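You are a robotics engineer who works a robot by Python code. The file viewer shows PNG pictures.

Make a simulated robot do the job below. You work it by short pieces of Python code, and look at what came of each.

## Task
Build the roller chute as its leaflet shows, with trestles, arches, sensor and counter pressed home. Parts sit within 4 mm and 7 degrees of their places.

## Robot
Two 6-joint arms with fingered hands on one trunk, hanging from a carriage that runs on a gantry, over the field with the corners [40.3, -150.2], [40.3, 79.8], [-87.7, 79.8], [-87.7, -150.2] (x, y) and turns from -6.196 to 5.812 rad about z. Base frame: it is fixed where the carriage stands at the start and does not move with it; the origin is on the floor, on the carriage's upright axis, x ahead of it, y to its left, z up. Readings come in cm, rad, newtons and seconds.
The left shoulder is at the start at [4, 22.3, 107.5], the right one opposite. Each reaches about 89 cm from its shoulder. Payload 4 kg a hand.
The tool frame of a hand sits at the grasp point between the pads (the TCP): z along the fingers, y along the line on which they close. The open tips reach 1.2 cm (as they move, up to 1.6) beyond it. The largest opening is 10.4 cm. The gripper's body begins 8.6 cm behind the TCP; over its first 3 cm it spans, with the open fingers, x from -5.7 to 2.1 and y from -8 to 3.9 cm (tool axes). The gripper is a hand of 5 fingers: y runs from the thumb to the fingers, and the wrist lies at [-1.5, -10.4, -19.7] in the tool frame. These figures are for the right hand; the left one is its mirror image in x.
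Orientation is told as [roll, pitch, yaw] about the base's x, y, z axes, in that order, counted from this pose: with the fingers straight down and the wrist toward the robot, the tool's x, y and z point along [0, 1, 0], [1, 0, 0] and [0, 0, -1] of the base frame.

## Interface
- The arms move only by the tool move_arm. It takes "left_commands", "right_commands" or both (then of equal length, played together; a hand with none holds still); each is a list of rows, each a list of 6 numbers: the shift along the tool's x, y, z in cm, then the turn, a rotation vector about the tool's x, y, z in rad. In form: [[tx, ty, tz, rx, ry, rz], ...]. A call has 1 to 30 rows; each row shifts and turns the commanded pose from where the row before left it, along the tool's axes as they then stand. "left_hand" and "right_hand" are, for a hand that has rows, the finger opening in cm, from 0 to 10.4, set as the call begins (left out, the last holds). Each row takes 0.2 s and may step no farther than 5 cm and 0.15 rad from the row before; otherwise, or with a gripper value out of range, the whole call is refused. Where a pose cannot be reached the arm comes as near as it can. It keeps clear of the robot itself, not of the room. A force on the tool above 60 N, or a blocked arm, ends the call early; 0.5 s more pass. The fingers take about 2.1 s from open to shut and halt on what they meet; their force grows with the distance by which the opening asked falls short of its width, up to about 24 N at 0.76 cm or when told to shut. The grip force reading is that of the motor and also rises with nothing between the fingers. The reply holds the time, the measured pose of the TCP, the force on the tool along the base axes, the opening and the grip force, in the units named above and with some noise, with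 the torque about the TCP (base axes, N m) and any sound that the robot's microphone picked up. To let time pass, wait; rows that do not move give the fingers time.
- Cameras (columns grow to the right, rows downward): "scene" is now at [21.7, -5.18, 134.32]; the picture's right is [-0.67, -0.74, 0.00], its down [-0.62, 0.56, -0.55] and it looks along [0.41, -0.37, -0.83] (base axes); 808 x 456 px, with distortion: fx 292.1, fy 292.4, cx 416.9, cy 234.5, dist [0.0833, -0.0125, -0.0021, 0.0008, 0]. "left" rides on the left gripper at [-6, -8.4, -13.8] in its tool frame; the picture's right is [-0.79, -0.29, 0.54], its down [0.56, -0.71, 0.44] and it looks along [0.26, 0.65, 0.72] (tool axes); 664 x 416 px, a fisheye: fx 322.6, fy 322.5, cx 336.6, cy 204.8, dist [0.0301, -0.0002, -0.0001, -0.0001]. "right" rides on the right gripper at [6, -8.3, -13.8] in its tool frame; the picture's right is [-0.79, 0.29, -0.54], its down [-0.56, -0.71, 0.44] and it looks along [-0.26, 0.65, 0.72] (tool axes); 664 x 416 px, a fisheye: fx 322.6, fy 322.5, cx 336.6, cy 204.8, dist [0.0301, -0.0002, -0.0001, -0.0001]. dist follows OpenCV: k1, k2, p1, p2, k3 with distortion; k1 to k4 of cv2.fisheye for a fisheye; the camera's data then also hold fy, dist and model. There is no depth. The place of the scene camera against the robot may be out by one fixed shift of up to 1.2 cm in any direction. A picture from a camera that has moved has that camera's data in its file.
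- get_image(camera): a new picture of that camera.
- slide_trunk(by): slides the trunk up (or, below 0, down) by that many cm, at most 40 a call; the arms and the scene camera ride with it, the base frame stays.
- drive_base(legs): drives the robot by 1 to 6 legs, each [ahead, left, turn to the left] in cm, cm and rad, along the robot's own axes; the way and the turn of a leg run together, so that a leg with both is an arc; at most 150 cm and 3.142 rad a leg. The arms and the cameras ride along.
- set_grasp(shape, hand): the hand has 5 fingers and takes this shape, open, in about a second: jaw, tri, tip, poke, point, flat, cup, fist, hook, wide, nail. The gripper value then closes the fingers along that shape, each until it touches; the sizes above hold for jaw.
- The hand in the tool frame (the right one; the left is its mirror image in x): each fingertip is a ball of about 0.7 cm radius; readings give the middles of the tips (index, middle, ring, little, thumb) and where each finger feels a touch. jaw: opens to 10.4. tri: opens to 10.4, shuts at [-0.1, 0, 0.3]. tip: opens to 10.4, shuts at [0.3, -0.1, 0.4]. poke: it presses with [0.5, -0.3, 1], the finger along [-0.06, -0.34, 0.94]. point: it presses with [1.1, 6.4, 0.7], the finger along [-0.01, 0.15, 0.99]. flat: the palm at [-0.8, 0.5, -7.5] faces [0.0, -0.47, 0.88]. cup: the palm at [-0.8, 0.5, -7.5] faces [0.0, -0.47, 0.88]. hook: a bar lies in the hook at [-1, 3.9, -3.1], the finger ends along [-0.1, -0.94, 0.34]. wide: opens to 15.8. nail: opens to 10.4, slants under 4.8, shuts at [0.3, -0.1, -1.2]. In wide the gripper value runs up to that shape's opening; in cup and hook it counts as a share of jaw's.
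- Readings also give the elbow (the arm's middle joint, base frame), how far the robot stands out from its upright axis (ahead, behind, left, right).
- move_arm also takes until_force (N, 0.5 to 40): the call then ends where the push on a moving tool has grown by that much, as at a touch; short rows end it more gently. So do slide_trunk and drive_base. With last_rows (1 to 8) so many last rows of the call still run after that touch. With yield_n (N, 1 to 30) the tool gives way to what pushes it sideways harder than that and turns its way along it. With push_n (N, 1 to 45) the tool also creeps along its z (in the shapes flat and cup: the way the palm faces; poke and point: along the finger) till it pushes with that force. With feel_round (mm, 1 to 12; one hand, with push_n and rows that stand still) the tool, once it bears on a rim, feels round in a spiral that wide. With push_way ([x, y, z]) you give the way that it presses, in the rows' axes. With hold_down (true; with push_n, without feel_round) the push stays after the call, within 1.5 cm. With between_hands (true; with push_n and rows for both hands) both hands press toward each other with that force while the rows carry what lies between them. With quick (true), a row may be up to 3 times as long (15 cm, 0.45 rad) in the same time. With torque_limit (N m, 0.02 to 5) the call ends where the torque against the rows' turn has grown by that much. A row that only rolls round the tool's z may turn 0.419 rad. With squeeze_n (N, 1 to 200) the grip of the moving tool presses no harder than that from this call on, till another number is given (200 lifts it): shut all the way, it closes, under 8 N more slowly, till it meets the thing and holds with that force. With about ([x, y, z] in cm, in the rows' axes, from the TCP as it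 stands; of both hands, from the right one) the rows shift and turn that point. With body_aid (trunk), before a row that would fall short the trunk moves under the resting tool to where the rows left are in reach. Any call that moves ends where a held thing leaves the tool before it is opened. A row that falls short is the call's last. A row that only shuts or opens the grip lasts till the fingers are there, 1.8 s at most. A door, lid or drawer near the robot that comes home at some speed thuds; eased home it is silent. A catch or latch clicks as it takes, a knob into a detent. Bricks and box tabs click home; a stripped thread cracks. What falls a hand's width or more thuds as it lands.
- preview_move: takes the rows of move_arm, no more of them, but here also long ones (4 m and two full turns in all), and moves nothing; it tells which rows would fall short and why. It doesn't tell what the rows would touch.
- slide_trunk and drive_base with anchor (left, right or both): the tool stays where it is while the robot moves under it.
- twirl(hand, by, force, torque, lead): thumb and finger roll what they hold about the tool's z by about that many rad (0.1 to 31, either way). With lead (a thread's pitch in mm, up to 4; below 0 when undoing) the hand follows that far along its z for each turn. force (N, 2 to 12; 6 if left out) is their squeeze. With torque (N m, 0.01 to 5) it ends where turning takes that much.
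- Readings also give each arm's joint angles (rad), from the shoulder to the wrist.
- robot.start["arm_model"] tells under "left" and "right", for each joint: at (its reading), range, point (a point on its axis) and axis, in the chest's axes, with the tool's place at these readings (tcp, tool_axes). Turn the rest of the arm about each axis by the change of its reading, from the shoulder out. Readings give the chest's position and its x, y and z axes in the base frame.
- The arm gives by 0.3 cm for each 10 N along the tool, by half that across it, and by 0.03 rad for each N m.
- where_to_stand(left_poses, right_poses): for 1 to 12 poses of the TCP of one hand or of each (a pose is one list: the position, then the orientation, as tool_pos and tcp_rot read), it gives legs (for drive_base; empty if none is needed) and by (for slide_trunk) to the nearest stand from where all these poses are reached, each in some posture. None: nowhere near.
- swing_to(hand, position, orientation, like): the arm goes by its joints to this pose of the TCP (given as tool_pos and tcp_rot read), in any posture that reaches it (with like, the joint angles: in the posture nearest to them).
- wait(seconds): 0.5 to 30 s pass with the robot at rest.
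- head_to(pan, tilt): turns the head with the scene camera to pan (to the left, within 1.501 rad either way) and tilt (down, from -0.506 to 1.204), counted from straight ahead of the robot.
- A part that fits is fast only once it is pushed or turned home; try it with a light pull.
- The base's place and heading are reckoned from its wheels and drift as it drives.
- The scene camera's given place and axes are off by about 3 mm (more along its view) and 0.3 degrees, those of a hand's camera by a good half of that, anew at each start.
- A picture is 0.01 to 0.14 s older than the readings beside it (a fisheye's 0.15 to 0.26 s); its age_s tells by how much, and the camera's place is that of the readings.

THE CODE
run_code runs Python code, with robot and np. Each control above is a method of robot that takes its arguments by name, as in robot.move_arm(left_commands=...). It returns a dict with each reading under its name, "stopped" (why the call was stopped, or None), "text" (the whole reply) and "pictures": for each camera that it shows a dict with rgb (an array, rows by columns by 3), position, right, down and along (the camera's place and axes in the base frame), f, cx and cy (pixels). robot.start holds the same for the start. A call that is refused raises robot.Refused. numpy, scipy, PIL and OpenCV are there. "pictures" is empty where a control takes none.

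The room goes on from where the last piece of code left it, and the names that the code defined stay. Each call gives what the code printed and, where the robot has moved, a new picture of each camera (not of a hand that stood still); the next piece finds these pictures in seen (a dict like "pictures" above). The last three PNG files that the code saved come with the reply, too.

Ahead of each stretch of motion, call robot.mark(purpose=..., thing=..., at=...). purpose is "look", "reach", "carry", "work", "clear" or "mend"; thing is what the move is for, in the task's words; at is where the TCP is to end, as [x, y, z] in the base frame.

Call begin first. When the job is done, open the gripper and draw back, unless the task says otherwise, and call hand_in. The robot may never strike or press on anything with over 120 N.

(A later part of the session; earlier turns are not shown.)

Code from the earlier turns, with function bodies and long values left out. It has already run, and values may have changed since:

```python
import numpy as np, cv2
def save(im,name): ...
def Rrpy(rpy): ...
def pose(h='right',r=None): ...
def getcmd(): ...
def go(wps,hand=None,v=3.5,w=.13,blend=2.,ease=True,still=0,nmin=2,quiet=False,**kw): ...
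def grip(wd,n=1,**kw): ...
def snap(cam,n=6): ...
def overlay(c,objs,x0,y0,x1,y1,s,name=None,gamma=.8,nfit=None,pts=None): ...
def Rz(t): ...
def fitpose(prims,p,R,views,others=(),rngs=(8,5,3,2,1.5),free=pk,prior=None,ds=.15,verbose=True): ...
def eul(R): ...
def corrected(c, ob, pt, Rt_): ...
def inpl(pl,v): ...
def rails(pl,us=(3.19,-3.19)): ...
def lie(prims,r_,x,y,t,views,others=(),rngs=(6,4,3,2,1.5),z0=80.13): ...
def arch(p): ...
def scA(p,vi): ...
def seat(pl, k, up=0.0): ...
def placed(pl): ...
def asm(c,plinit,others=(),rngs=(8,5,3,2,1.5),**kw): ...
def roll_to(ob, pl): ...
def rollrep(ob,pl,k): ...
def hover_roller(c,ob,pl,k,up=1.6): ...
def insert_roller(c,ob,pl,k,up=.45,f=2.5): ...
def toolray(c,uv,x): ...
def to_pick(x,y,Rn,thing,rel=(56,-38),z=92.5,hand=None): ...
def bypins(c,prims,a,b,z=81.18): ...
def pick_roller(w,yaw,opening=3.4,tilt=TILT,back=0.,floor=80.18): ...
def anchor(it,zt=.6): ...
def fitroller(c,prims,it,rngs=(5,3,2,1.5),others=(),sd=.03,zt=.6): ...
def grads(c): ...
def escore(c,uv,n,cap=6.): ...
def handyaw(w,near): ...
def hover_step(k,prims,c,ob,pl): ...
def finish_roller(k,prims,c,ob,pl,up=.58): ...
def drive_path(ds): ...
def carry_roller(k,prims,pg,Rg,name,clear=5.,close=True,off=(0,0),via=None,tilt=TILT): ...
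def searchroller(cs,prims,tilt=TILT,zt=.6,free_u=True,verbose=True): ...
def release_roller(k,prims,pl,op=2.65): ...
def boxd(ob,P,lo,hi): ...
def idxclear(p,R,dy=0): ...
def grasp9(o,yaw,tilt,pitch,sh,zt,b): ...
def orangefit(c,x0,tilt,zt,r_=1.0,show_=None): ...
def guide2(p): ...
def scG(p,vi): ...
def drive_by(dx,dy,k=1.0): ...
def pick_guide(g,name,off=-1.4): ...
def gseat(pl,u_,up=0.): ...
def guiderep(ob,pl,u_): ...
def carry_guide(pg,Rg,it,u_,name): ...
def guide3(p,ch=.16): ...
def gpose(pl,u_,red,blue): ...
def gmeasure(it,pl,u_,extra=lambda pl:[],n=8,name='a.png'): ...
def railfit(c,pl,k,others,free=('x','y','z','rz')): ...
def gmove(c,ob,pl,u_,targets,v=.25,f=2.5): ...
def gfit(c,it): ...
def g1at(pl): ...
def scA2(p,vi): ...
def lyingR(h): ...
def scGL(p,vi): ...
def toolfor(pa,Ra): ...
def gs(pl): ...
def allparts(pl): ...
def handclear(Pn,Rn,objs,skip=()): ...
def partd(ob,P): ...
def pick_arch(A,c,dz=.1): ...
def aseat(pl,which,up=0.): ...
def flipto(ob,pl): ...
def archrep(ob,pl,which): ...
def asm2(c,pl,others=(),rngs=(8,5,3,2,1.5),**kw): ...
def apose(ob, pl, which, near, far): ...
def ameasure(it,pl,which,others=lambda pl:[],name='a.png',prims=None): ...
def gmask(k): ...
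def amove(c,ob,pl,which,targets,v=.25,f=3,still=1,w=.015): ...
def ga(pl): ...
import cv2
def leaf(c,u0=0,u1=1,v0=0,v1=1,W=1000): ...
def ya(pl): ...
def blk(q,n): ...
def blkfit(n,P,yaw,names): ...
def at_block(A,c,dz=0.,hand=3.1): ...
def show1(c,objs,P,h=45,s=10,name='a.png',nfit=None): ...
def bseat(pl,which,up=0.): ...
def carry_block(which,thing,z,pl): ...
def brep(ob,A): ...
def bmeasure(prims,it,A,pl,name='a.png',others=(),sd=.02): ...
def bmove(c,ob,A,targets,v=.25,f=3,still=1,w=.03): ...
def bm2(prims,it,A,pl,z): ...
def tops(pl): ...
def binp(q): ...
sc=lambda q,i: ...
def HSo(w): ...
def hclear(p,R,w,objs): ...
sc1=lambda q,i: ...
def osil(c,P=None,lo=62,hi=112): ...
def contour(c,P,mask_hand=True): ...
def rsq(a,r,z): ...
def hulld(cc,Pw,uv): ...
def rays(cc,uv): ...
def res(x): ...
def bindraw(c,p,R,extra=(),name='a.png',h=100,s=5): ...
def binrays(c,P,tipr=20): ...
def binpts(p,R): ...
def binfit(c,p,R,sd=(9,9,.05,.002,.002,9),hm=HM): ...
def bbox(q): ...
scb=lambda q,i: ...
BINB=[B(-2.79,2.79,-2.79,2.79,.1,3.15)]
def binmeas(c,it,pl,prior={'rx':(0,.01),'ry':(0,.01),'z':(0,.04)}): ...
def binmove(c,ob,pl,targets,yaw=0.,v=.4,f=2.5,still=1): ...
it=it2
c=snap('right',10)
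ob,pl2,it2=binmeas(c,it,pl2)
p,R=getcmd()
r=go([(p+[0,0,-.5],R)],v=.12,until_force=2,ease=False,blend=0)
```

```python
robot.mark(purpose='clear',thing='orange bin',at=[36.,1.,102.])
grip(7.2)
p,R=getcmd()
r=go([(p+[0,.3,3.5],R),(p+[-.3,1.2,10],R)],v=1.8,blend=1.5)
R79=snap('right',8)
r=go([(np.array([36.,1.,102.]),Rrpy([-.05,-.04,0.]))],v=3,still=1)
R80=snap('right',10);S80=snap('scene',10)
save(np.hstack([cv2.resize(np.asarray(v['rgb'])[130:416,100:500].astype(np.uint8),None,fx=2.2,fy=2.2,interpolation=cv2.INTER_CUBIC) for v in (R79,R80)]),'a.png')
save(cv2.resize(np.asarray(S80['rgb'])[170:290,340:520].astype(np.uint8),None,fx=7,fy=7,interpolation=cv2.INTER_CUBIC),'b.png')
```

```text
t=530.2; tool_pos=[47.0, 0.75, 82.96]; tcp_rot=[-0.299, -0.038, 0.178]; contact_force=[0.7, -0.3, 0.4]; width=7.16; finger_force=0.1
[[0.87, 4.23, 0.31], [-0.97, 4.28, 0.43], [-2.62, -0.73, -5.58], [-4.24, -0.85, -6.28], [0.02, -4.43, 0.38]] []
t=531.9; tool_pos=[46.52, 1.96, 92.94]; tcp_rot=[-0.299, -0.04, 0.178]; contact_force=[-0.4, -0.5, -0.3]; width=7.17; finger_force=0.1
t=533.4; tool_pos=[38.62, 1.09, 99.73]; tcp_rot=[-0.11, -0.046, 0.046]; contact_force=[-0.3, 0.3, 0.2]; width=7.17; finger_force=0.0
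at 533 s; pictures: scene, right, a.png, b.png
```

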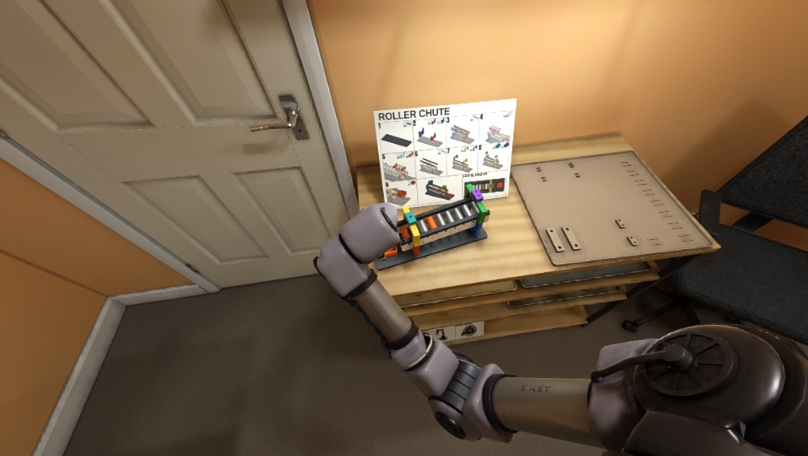

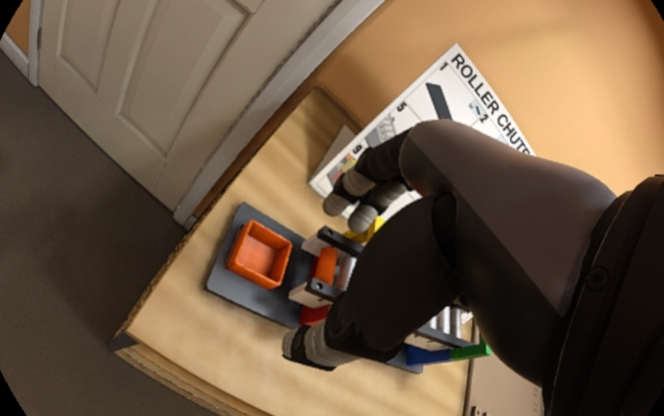

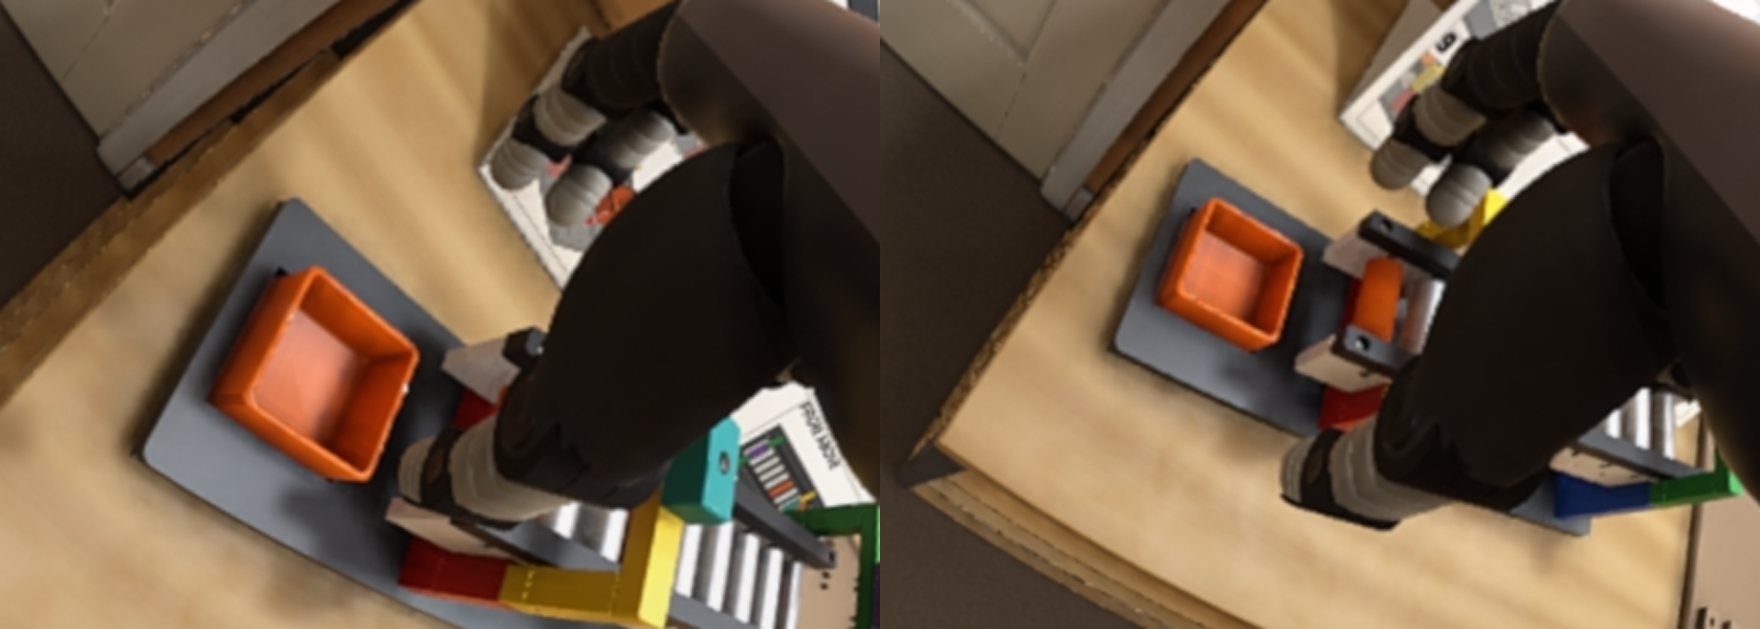

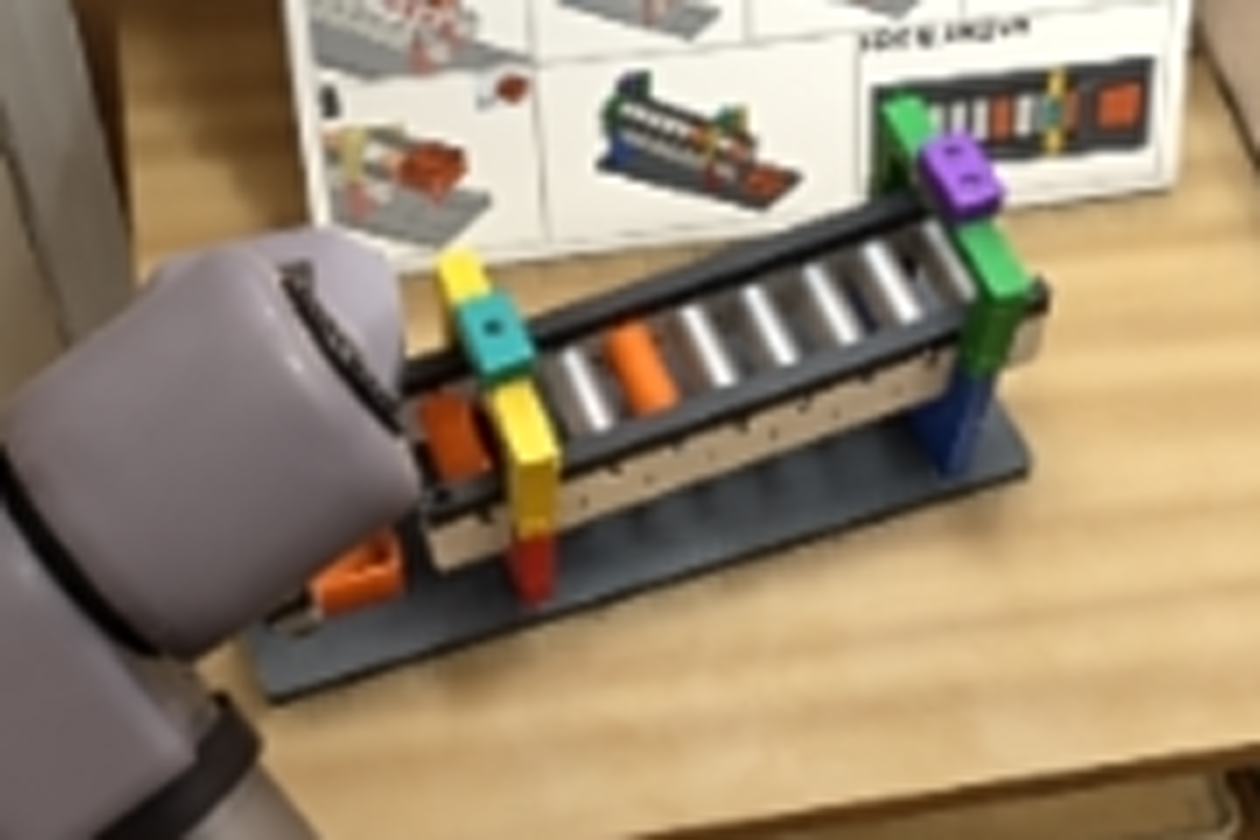

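```python
print(r['text'][:1800])
for v,nm in ((R79,'a.png'),(R80,'b.png')):
    v['masks']=[np.array([(330,290),(322,320),(290,328),(278,345),(286,362),(335,370),(350,355),(400,358),(470,300),(500,200),(365,240)]).tolist()]
    b0=(BINB,inpl(pl2,[0,27.52,-.8]),pl2[2]);p3=asm2(v,pl2,[b0]+tops(pl2),rngs=(10,8,6,4,3,2,1.5))
    vs=osil(v);b=fitpose(BINB,inpl(p3,[0,27.52,-.8]),p3[2],[v],[(p3[0],p3[1]+[0,0,0],p3[2])],rngs=(2,1.5),free=('x','y','rz'),ds=.08)
    print(p3[1],'bin',p3[2].T@(b[1]-inpl(p3,[0,27.52,0])),eul(p3[2].T@b[2]))
    overlay(v,[(BINB,inpl(p3,[0,27.52,-.8]),p3[2])]+tops(p3)+allparts(p3),140,170,500,416,4,nm,gamma=.7)
```

```text
t: 533.4
left_tool_pos: [-3.25, 60.44, 123.16]
left_tcp_rot: [0.0, 0.0, 0.728]
left_contact_force: [0.6, 0.4, 0.3]
left_torque: [-0.03, 0.0, 0.0]
left_width: 10.37
left_finger_force: 0.0
left_shape: jaw
left_fingertips: [[-1.11, 5.79, 0.29], [1.02, 5.92, 0.42], [3.1, 5.89, 0.03], [5.45, 5.52, -1.79], [-0.05, -5.86, 0.22]]
left_joint angles: [0.988, 0.463, 0.0, 1.663, 0.478, -1.997, 0.045]
left_elbow: [-21.09, 38.63, 116.96]
right_tool_pos: [38.62, 1.09, 99.73]
right_tcp_rot: [-0.11, -0.046, 0.046]
right_contact_force: [-0.3, 0.3, 0.2]
right_torque: [0.0, 0.01, -0.01]
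right_width: 7.17
right_finger_force: 0.0
right_shape: tri
right_fingertips: [[0.87, 4.23, 0.31], [-0.97, 4.28, 0.43], [-2.62, -0.73, -5.58], [-4.17, -0.95, -6.24], [0.02, -4.43, 0.38]]
right_joint angles: [0.347, -0.204, 0.0, 1.874, -0.695, -1.653, 0.403]
right_elbow: [4.45, -9.88, 100.59]
right hand out of reach, approached as far as the arm can: row 5 (row 5: the arm would meet the robot's body; short by 2.4 cm and 0.052 rad)
right joints allow a turn about the tool's z of: [0.0, -1.92]
trunk travel left (down, up): [-64.6, 15.4]
robot x, y, heading: [-19.36, -10.57, 0.728]
stands out: [66.8, 9.4, 48.7, 35.3]
chest position: [-19.21, -10.6, 131.32]
chest axes: [[0.7462, 0.6657, 0.0], [-0.6657, 0.7462, 0.0], [0.0, 0.0, 1.0]]
head pan, tilt: [-0.899, 0.981]
n 826 rms 0.35 | x=-0.074(0.013) y=0.024(0.011) z=0.356(0.022) rz=-0.000(0.001)
n 334 rms 0.37 | x=-0.088(0.008) y=-0.125(0.008) rz=0.006(0.004)
[ 52.081 -26.68   81.605] bin [-0.108 -0.108 -0.8  ] [0.    0.    0.006]
n 980 rms 0.33 | x=-0.027(0.016) y=-0.112(0.014) z=-0.081(0.028) rz=0.000(0.001)
n 348 rms 0.45 | x=-0.088(0.015) y=-0.154(0.013) rz=-0.002(0.006)
[ 52.135 -26.815  81.168] bin [-0.113 -0.136 -0.8  ] [ 0.     0.    -0.002]
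at 533 s; pictures: a.png, b.png
```

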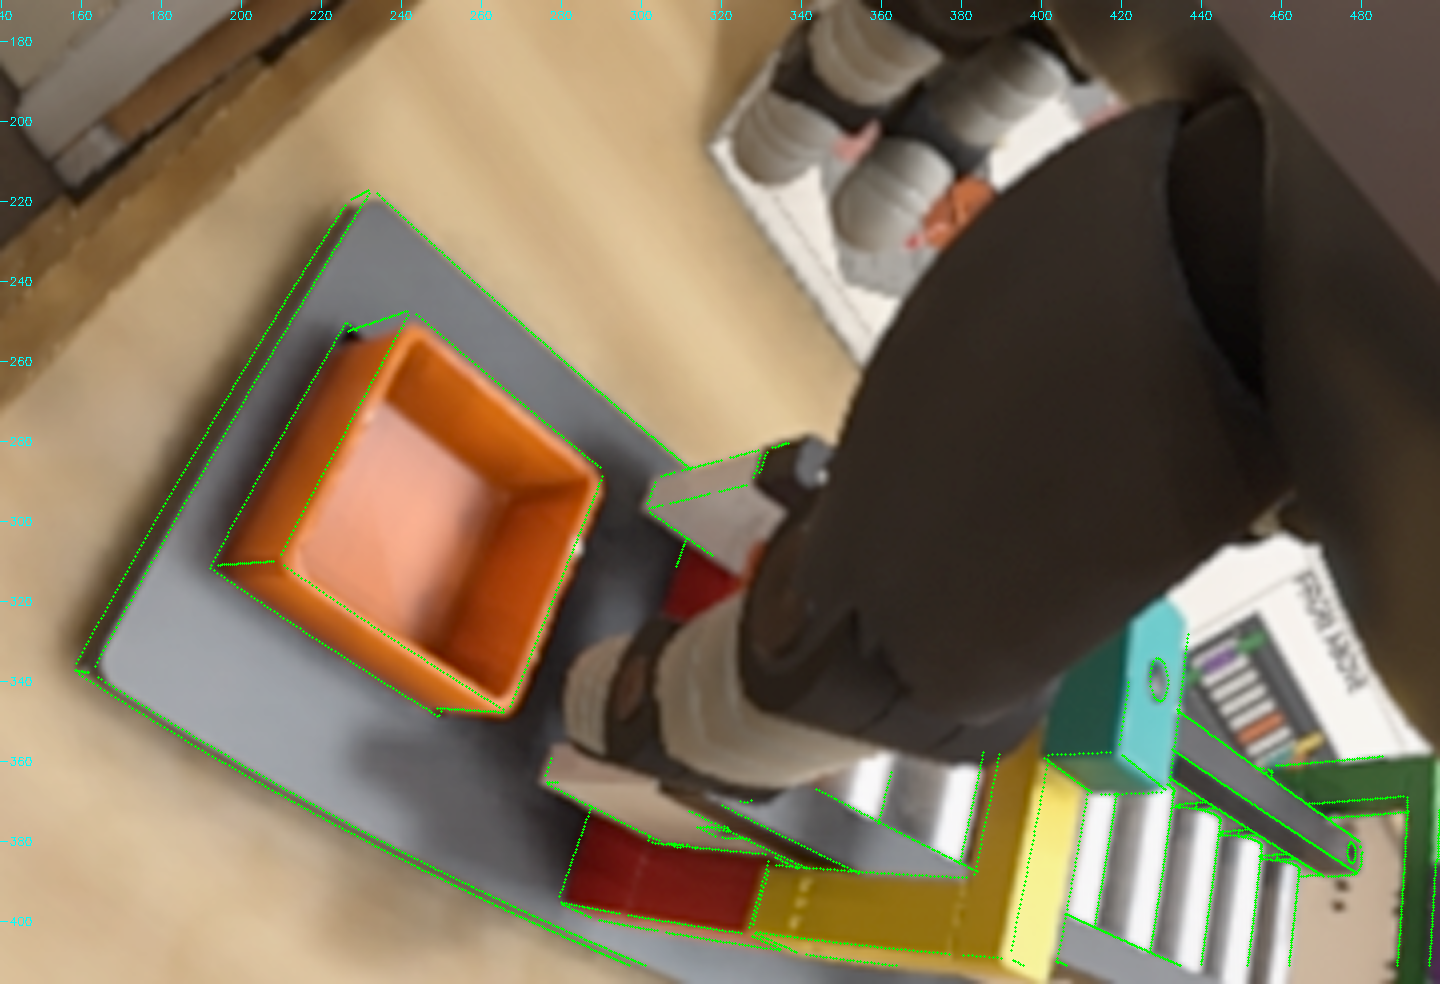

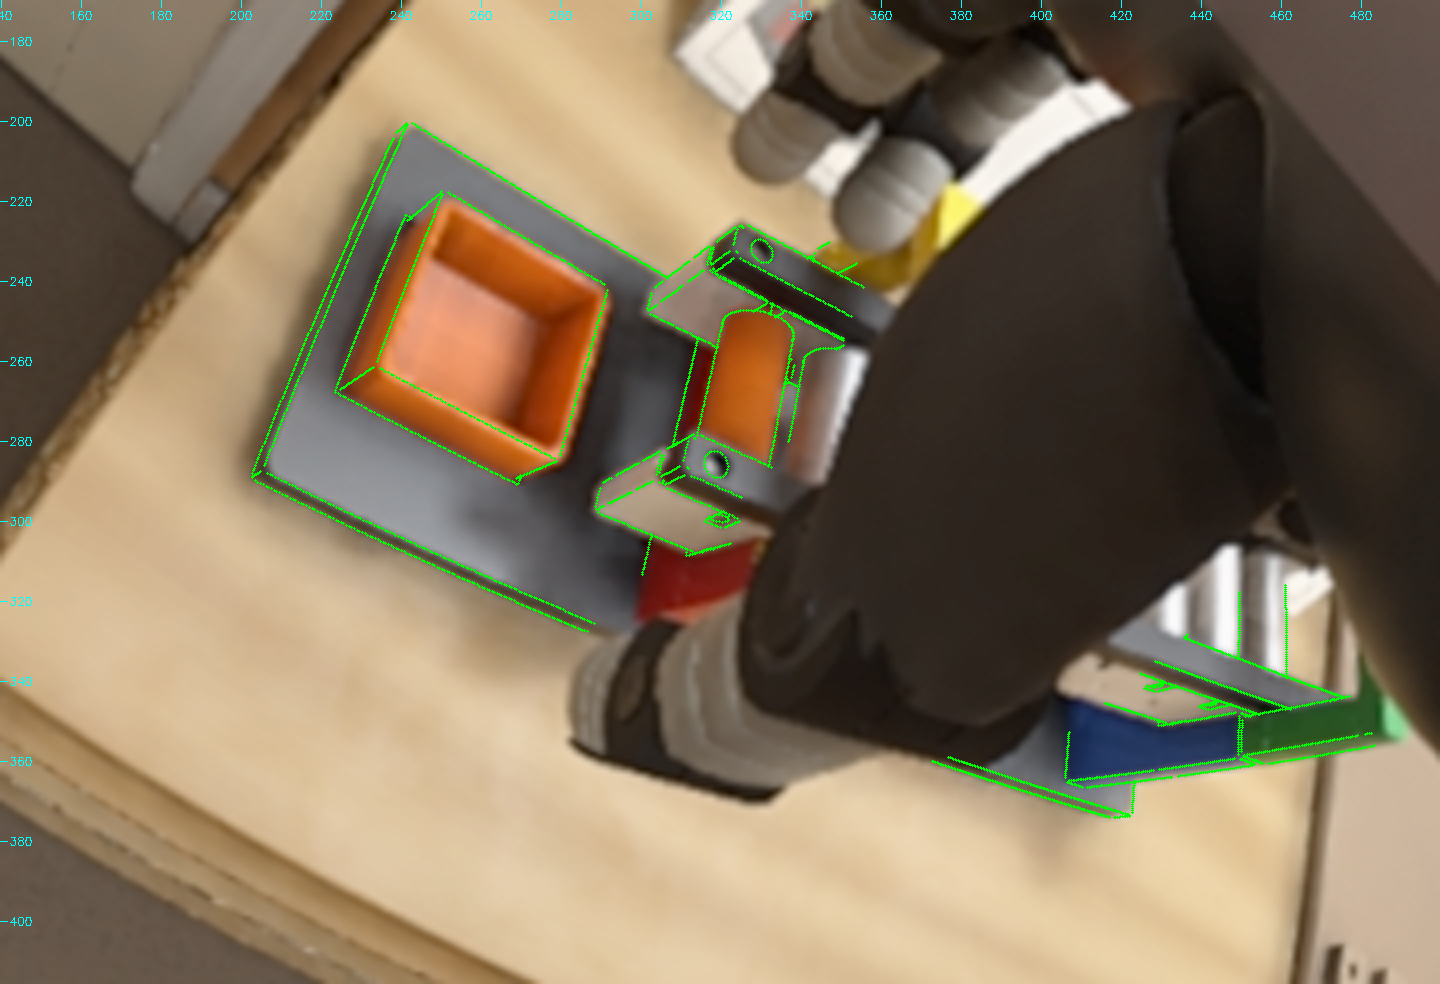

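Request:
hand_in()

```text
Handed in.
```

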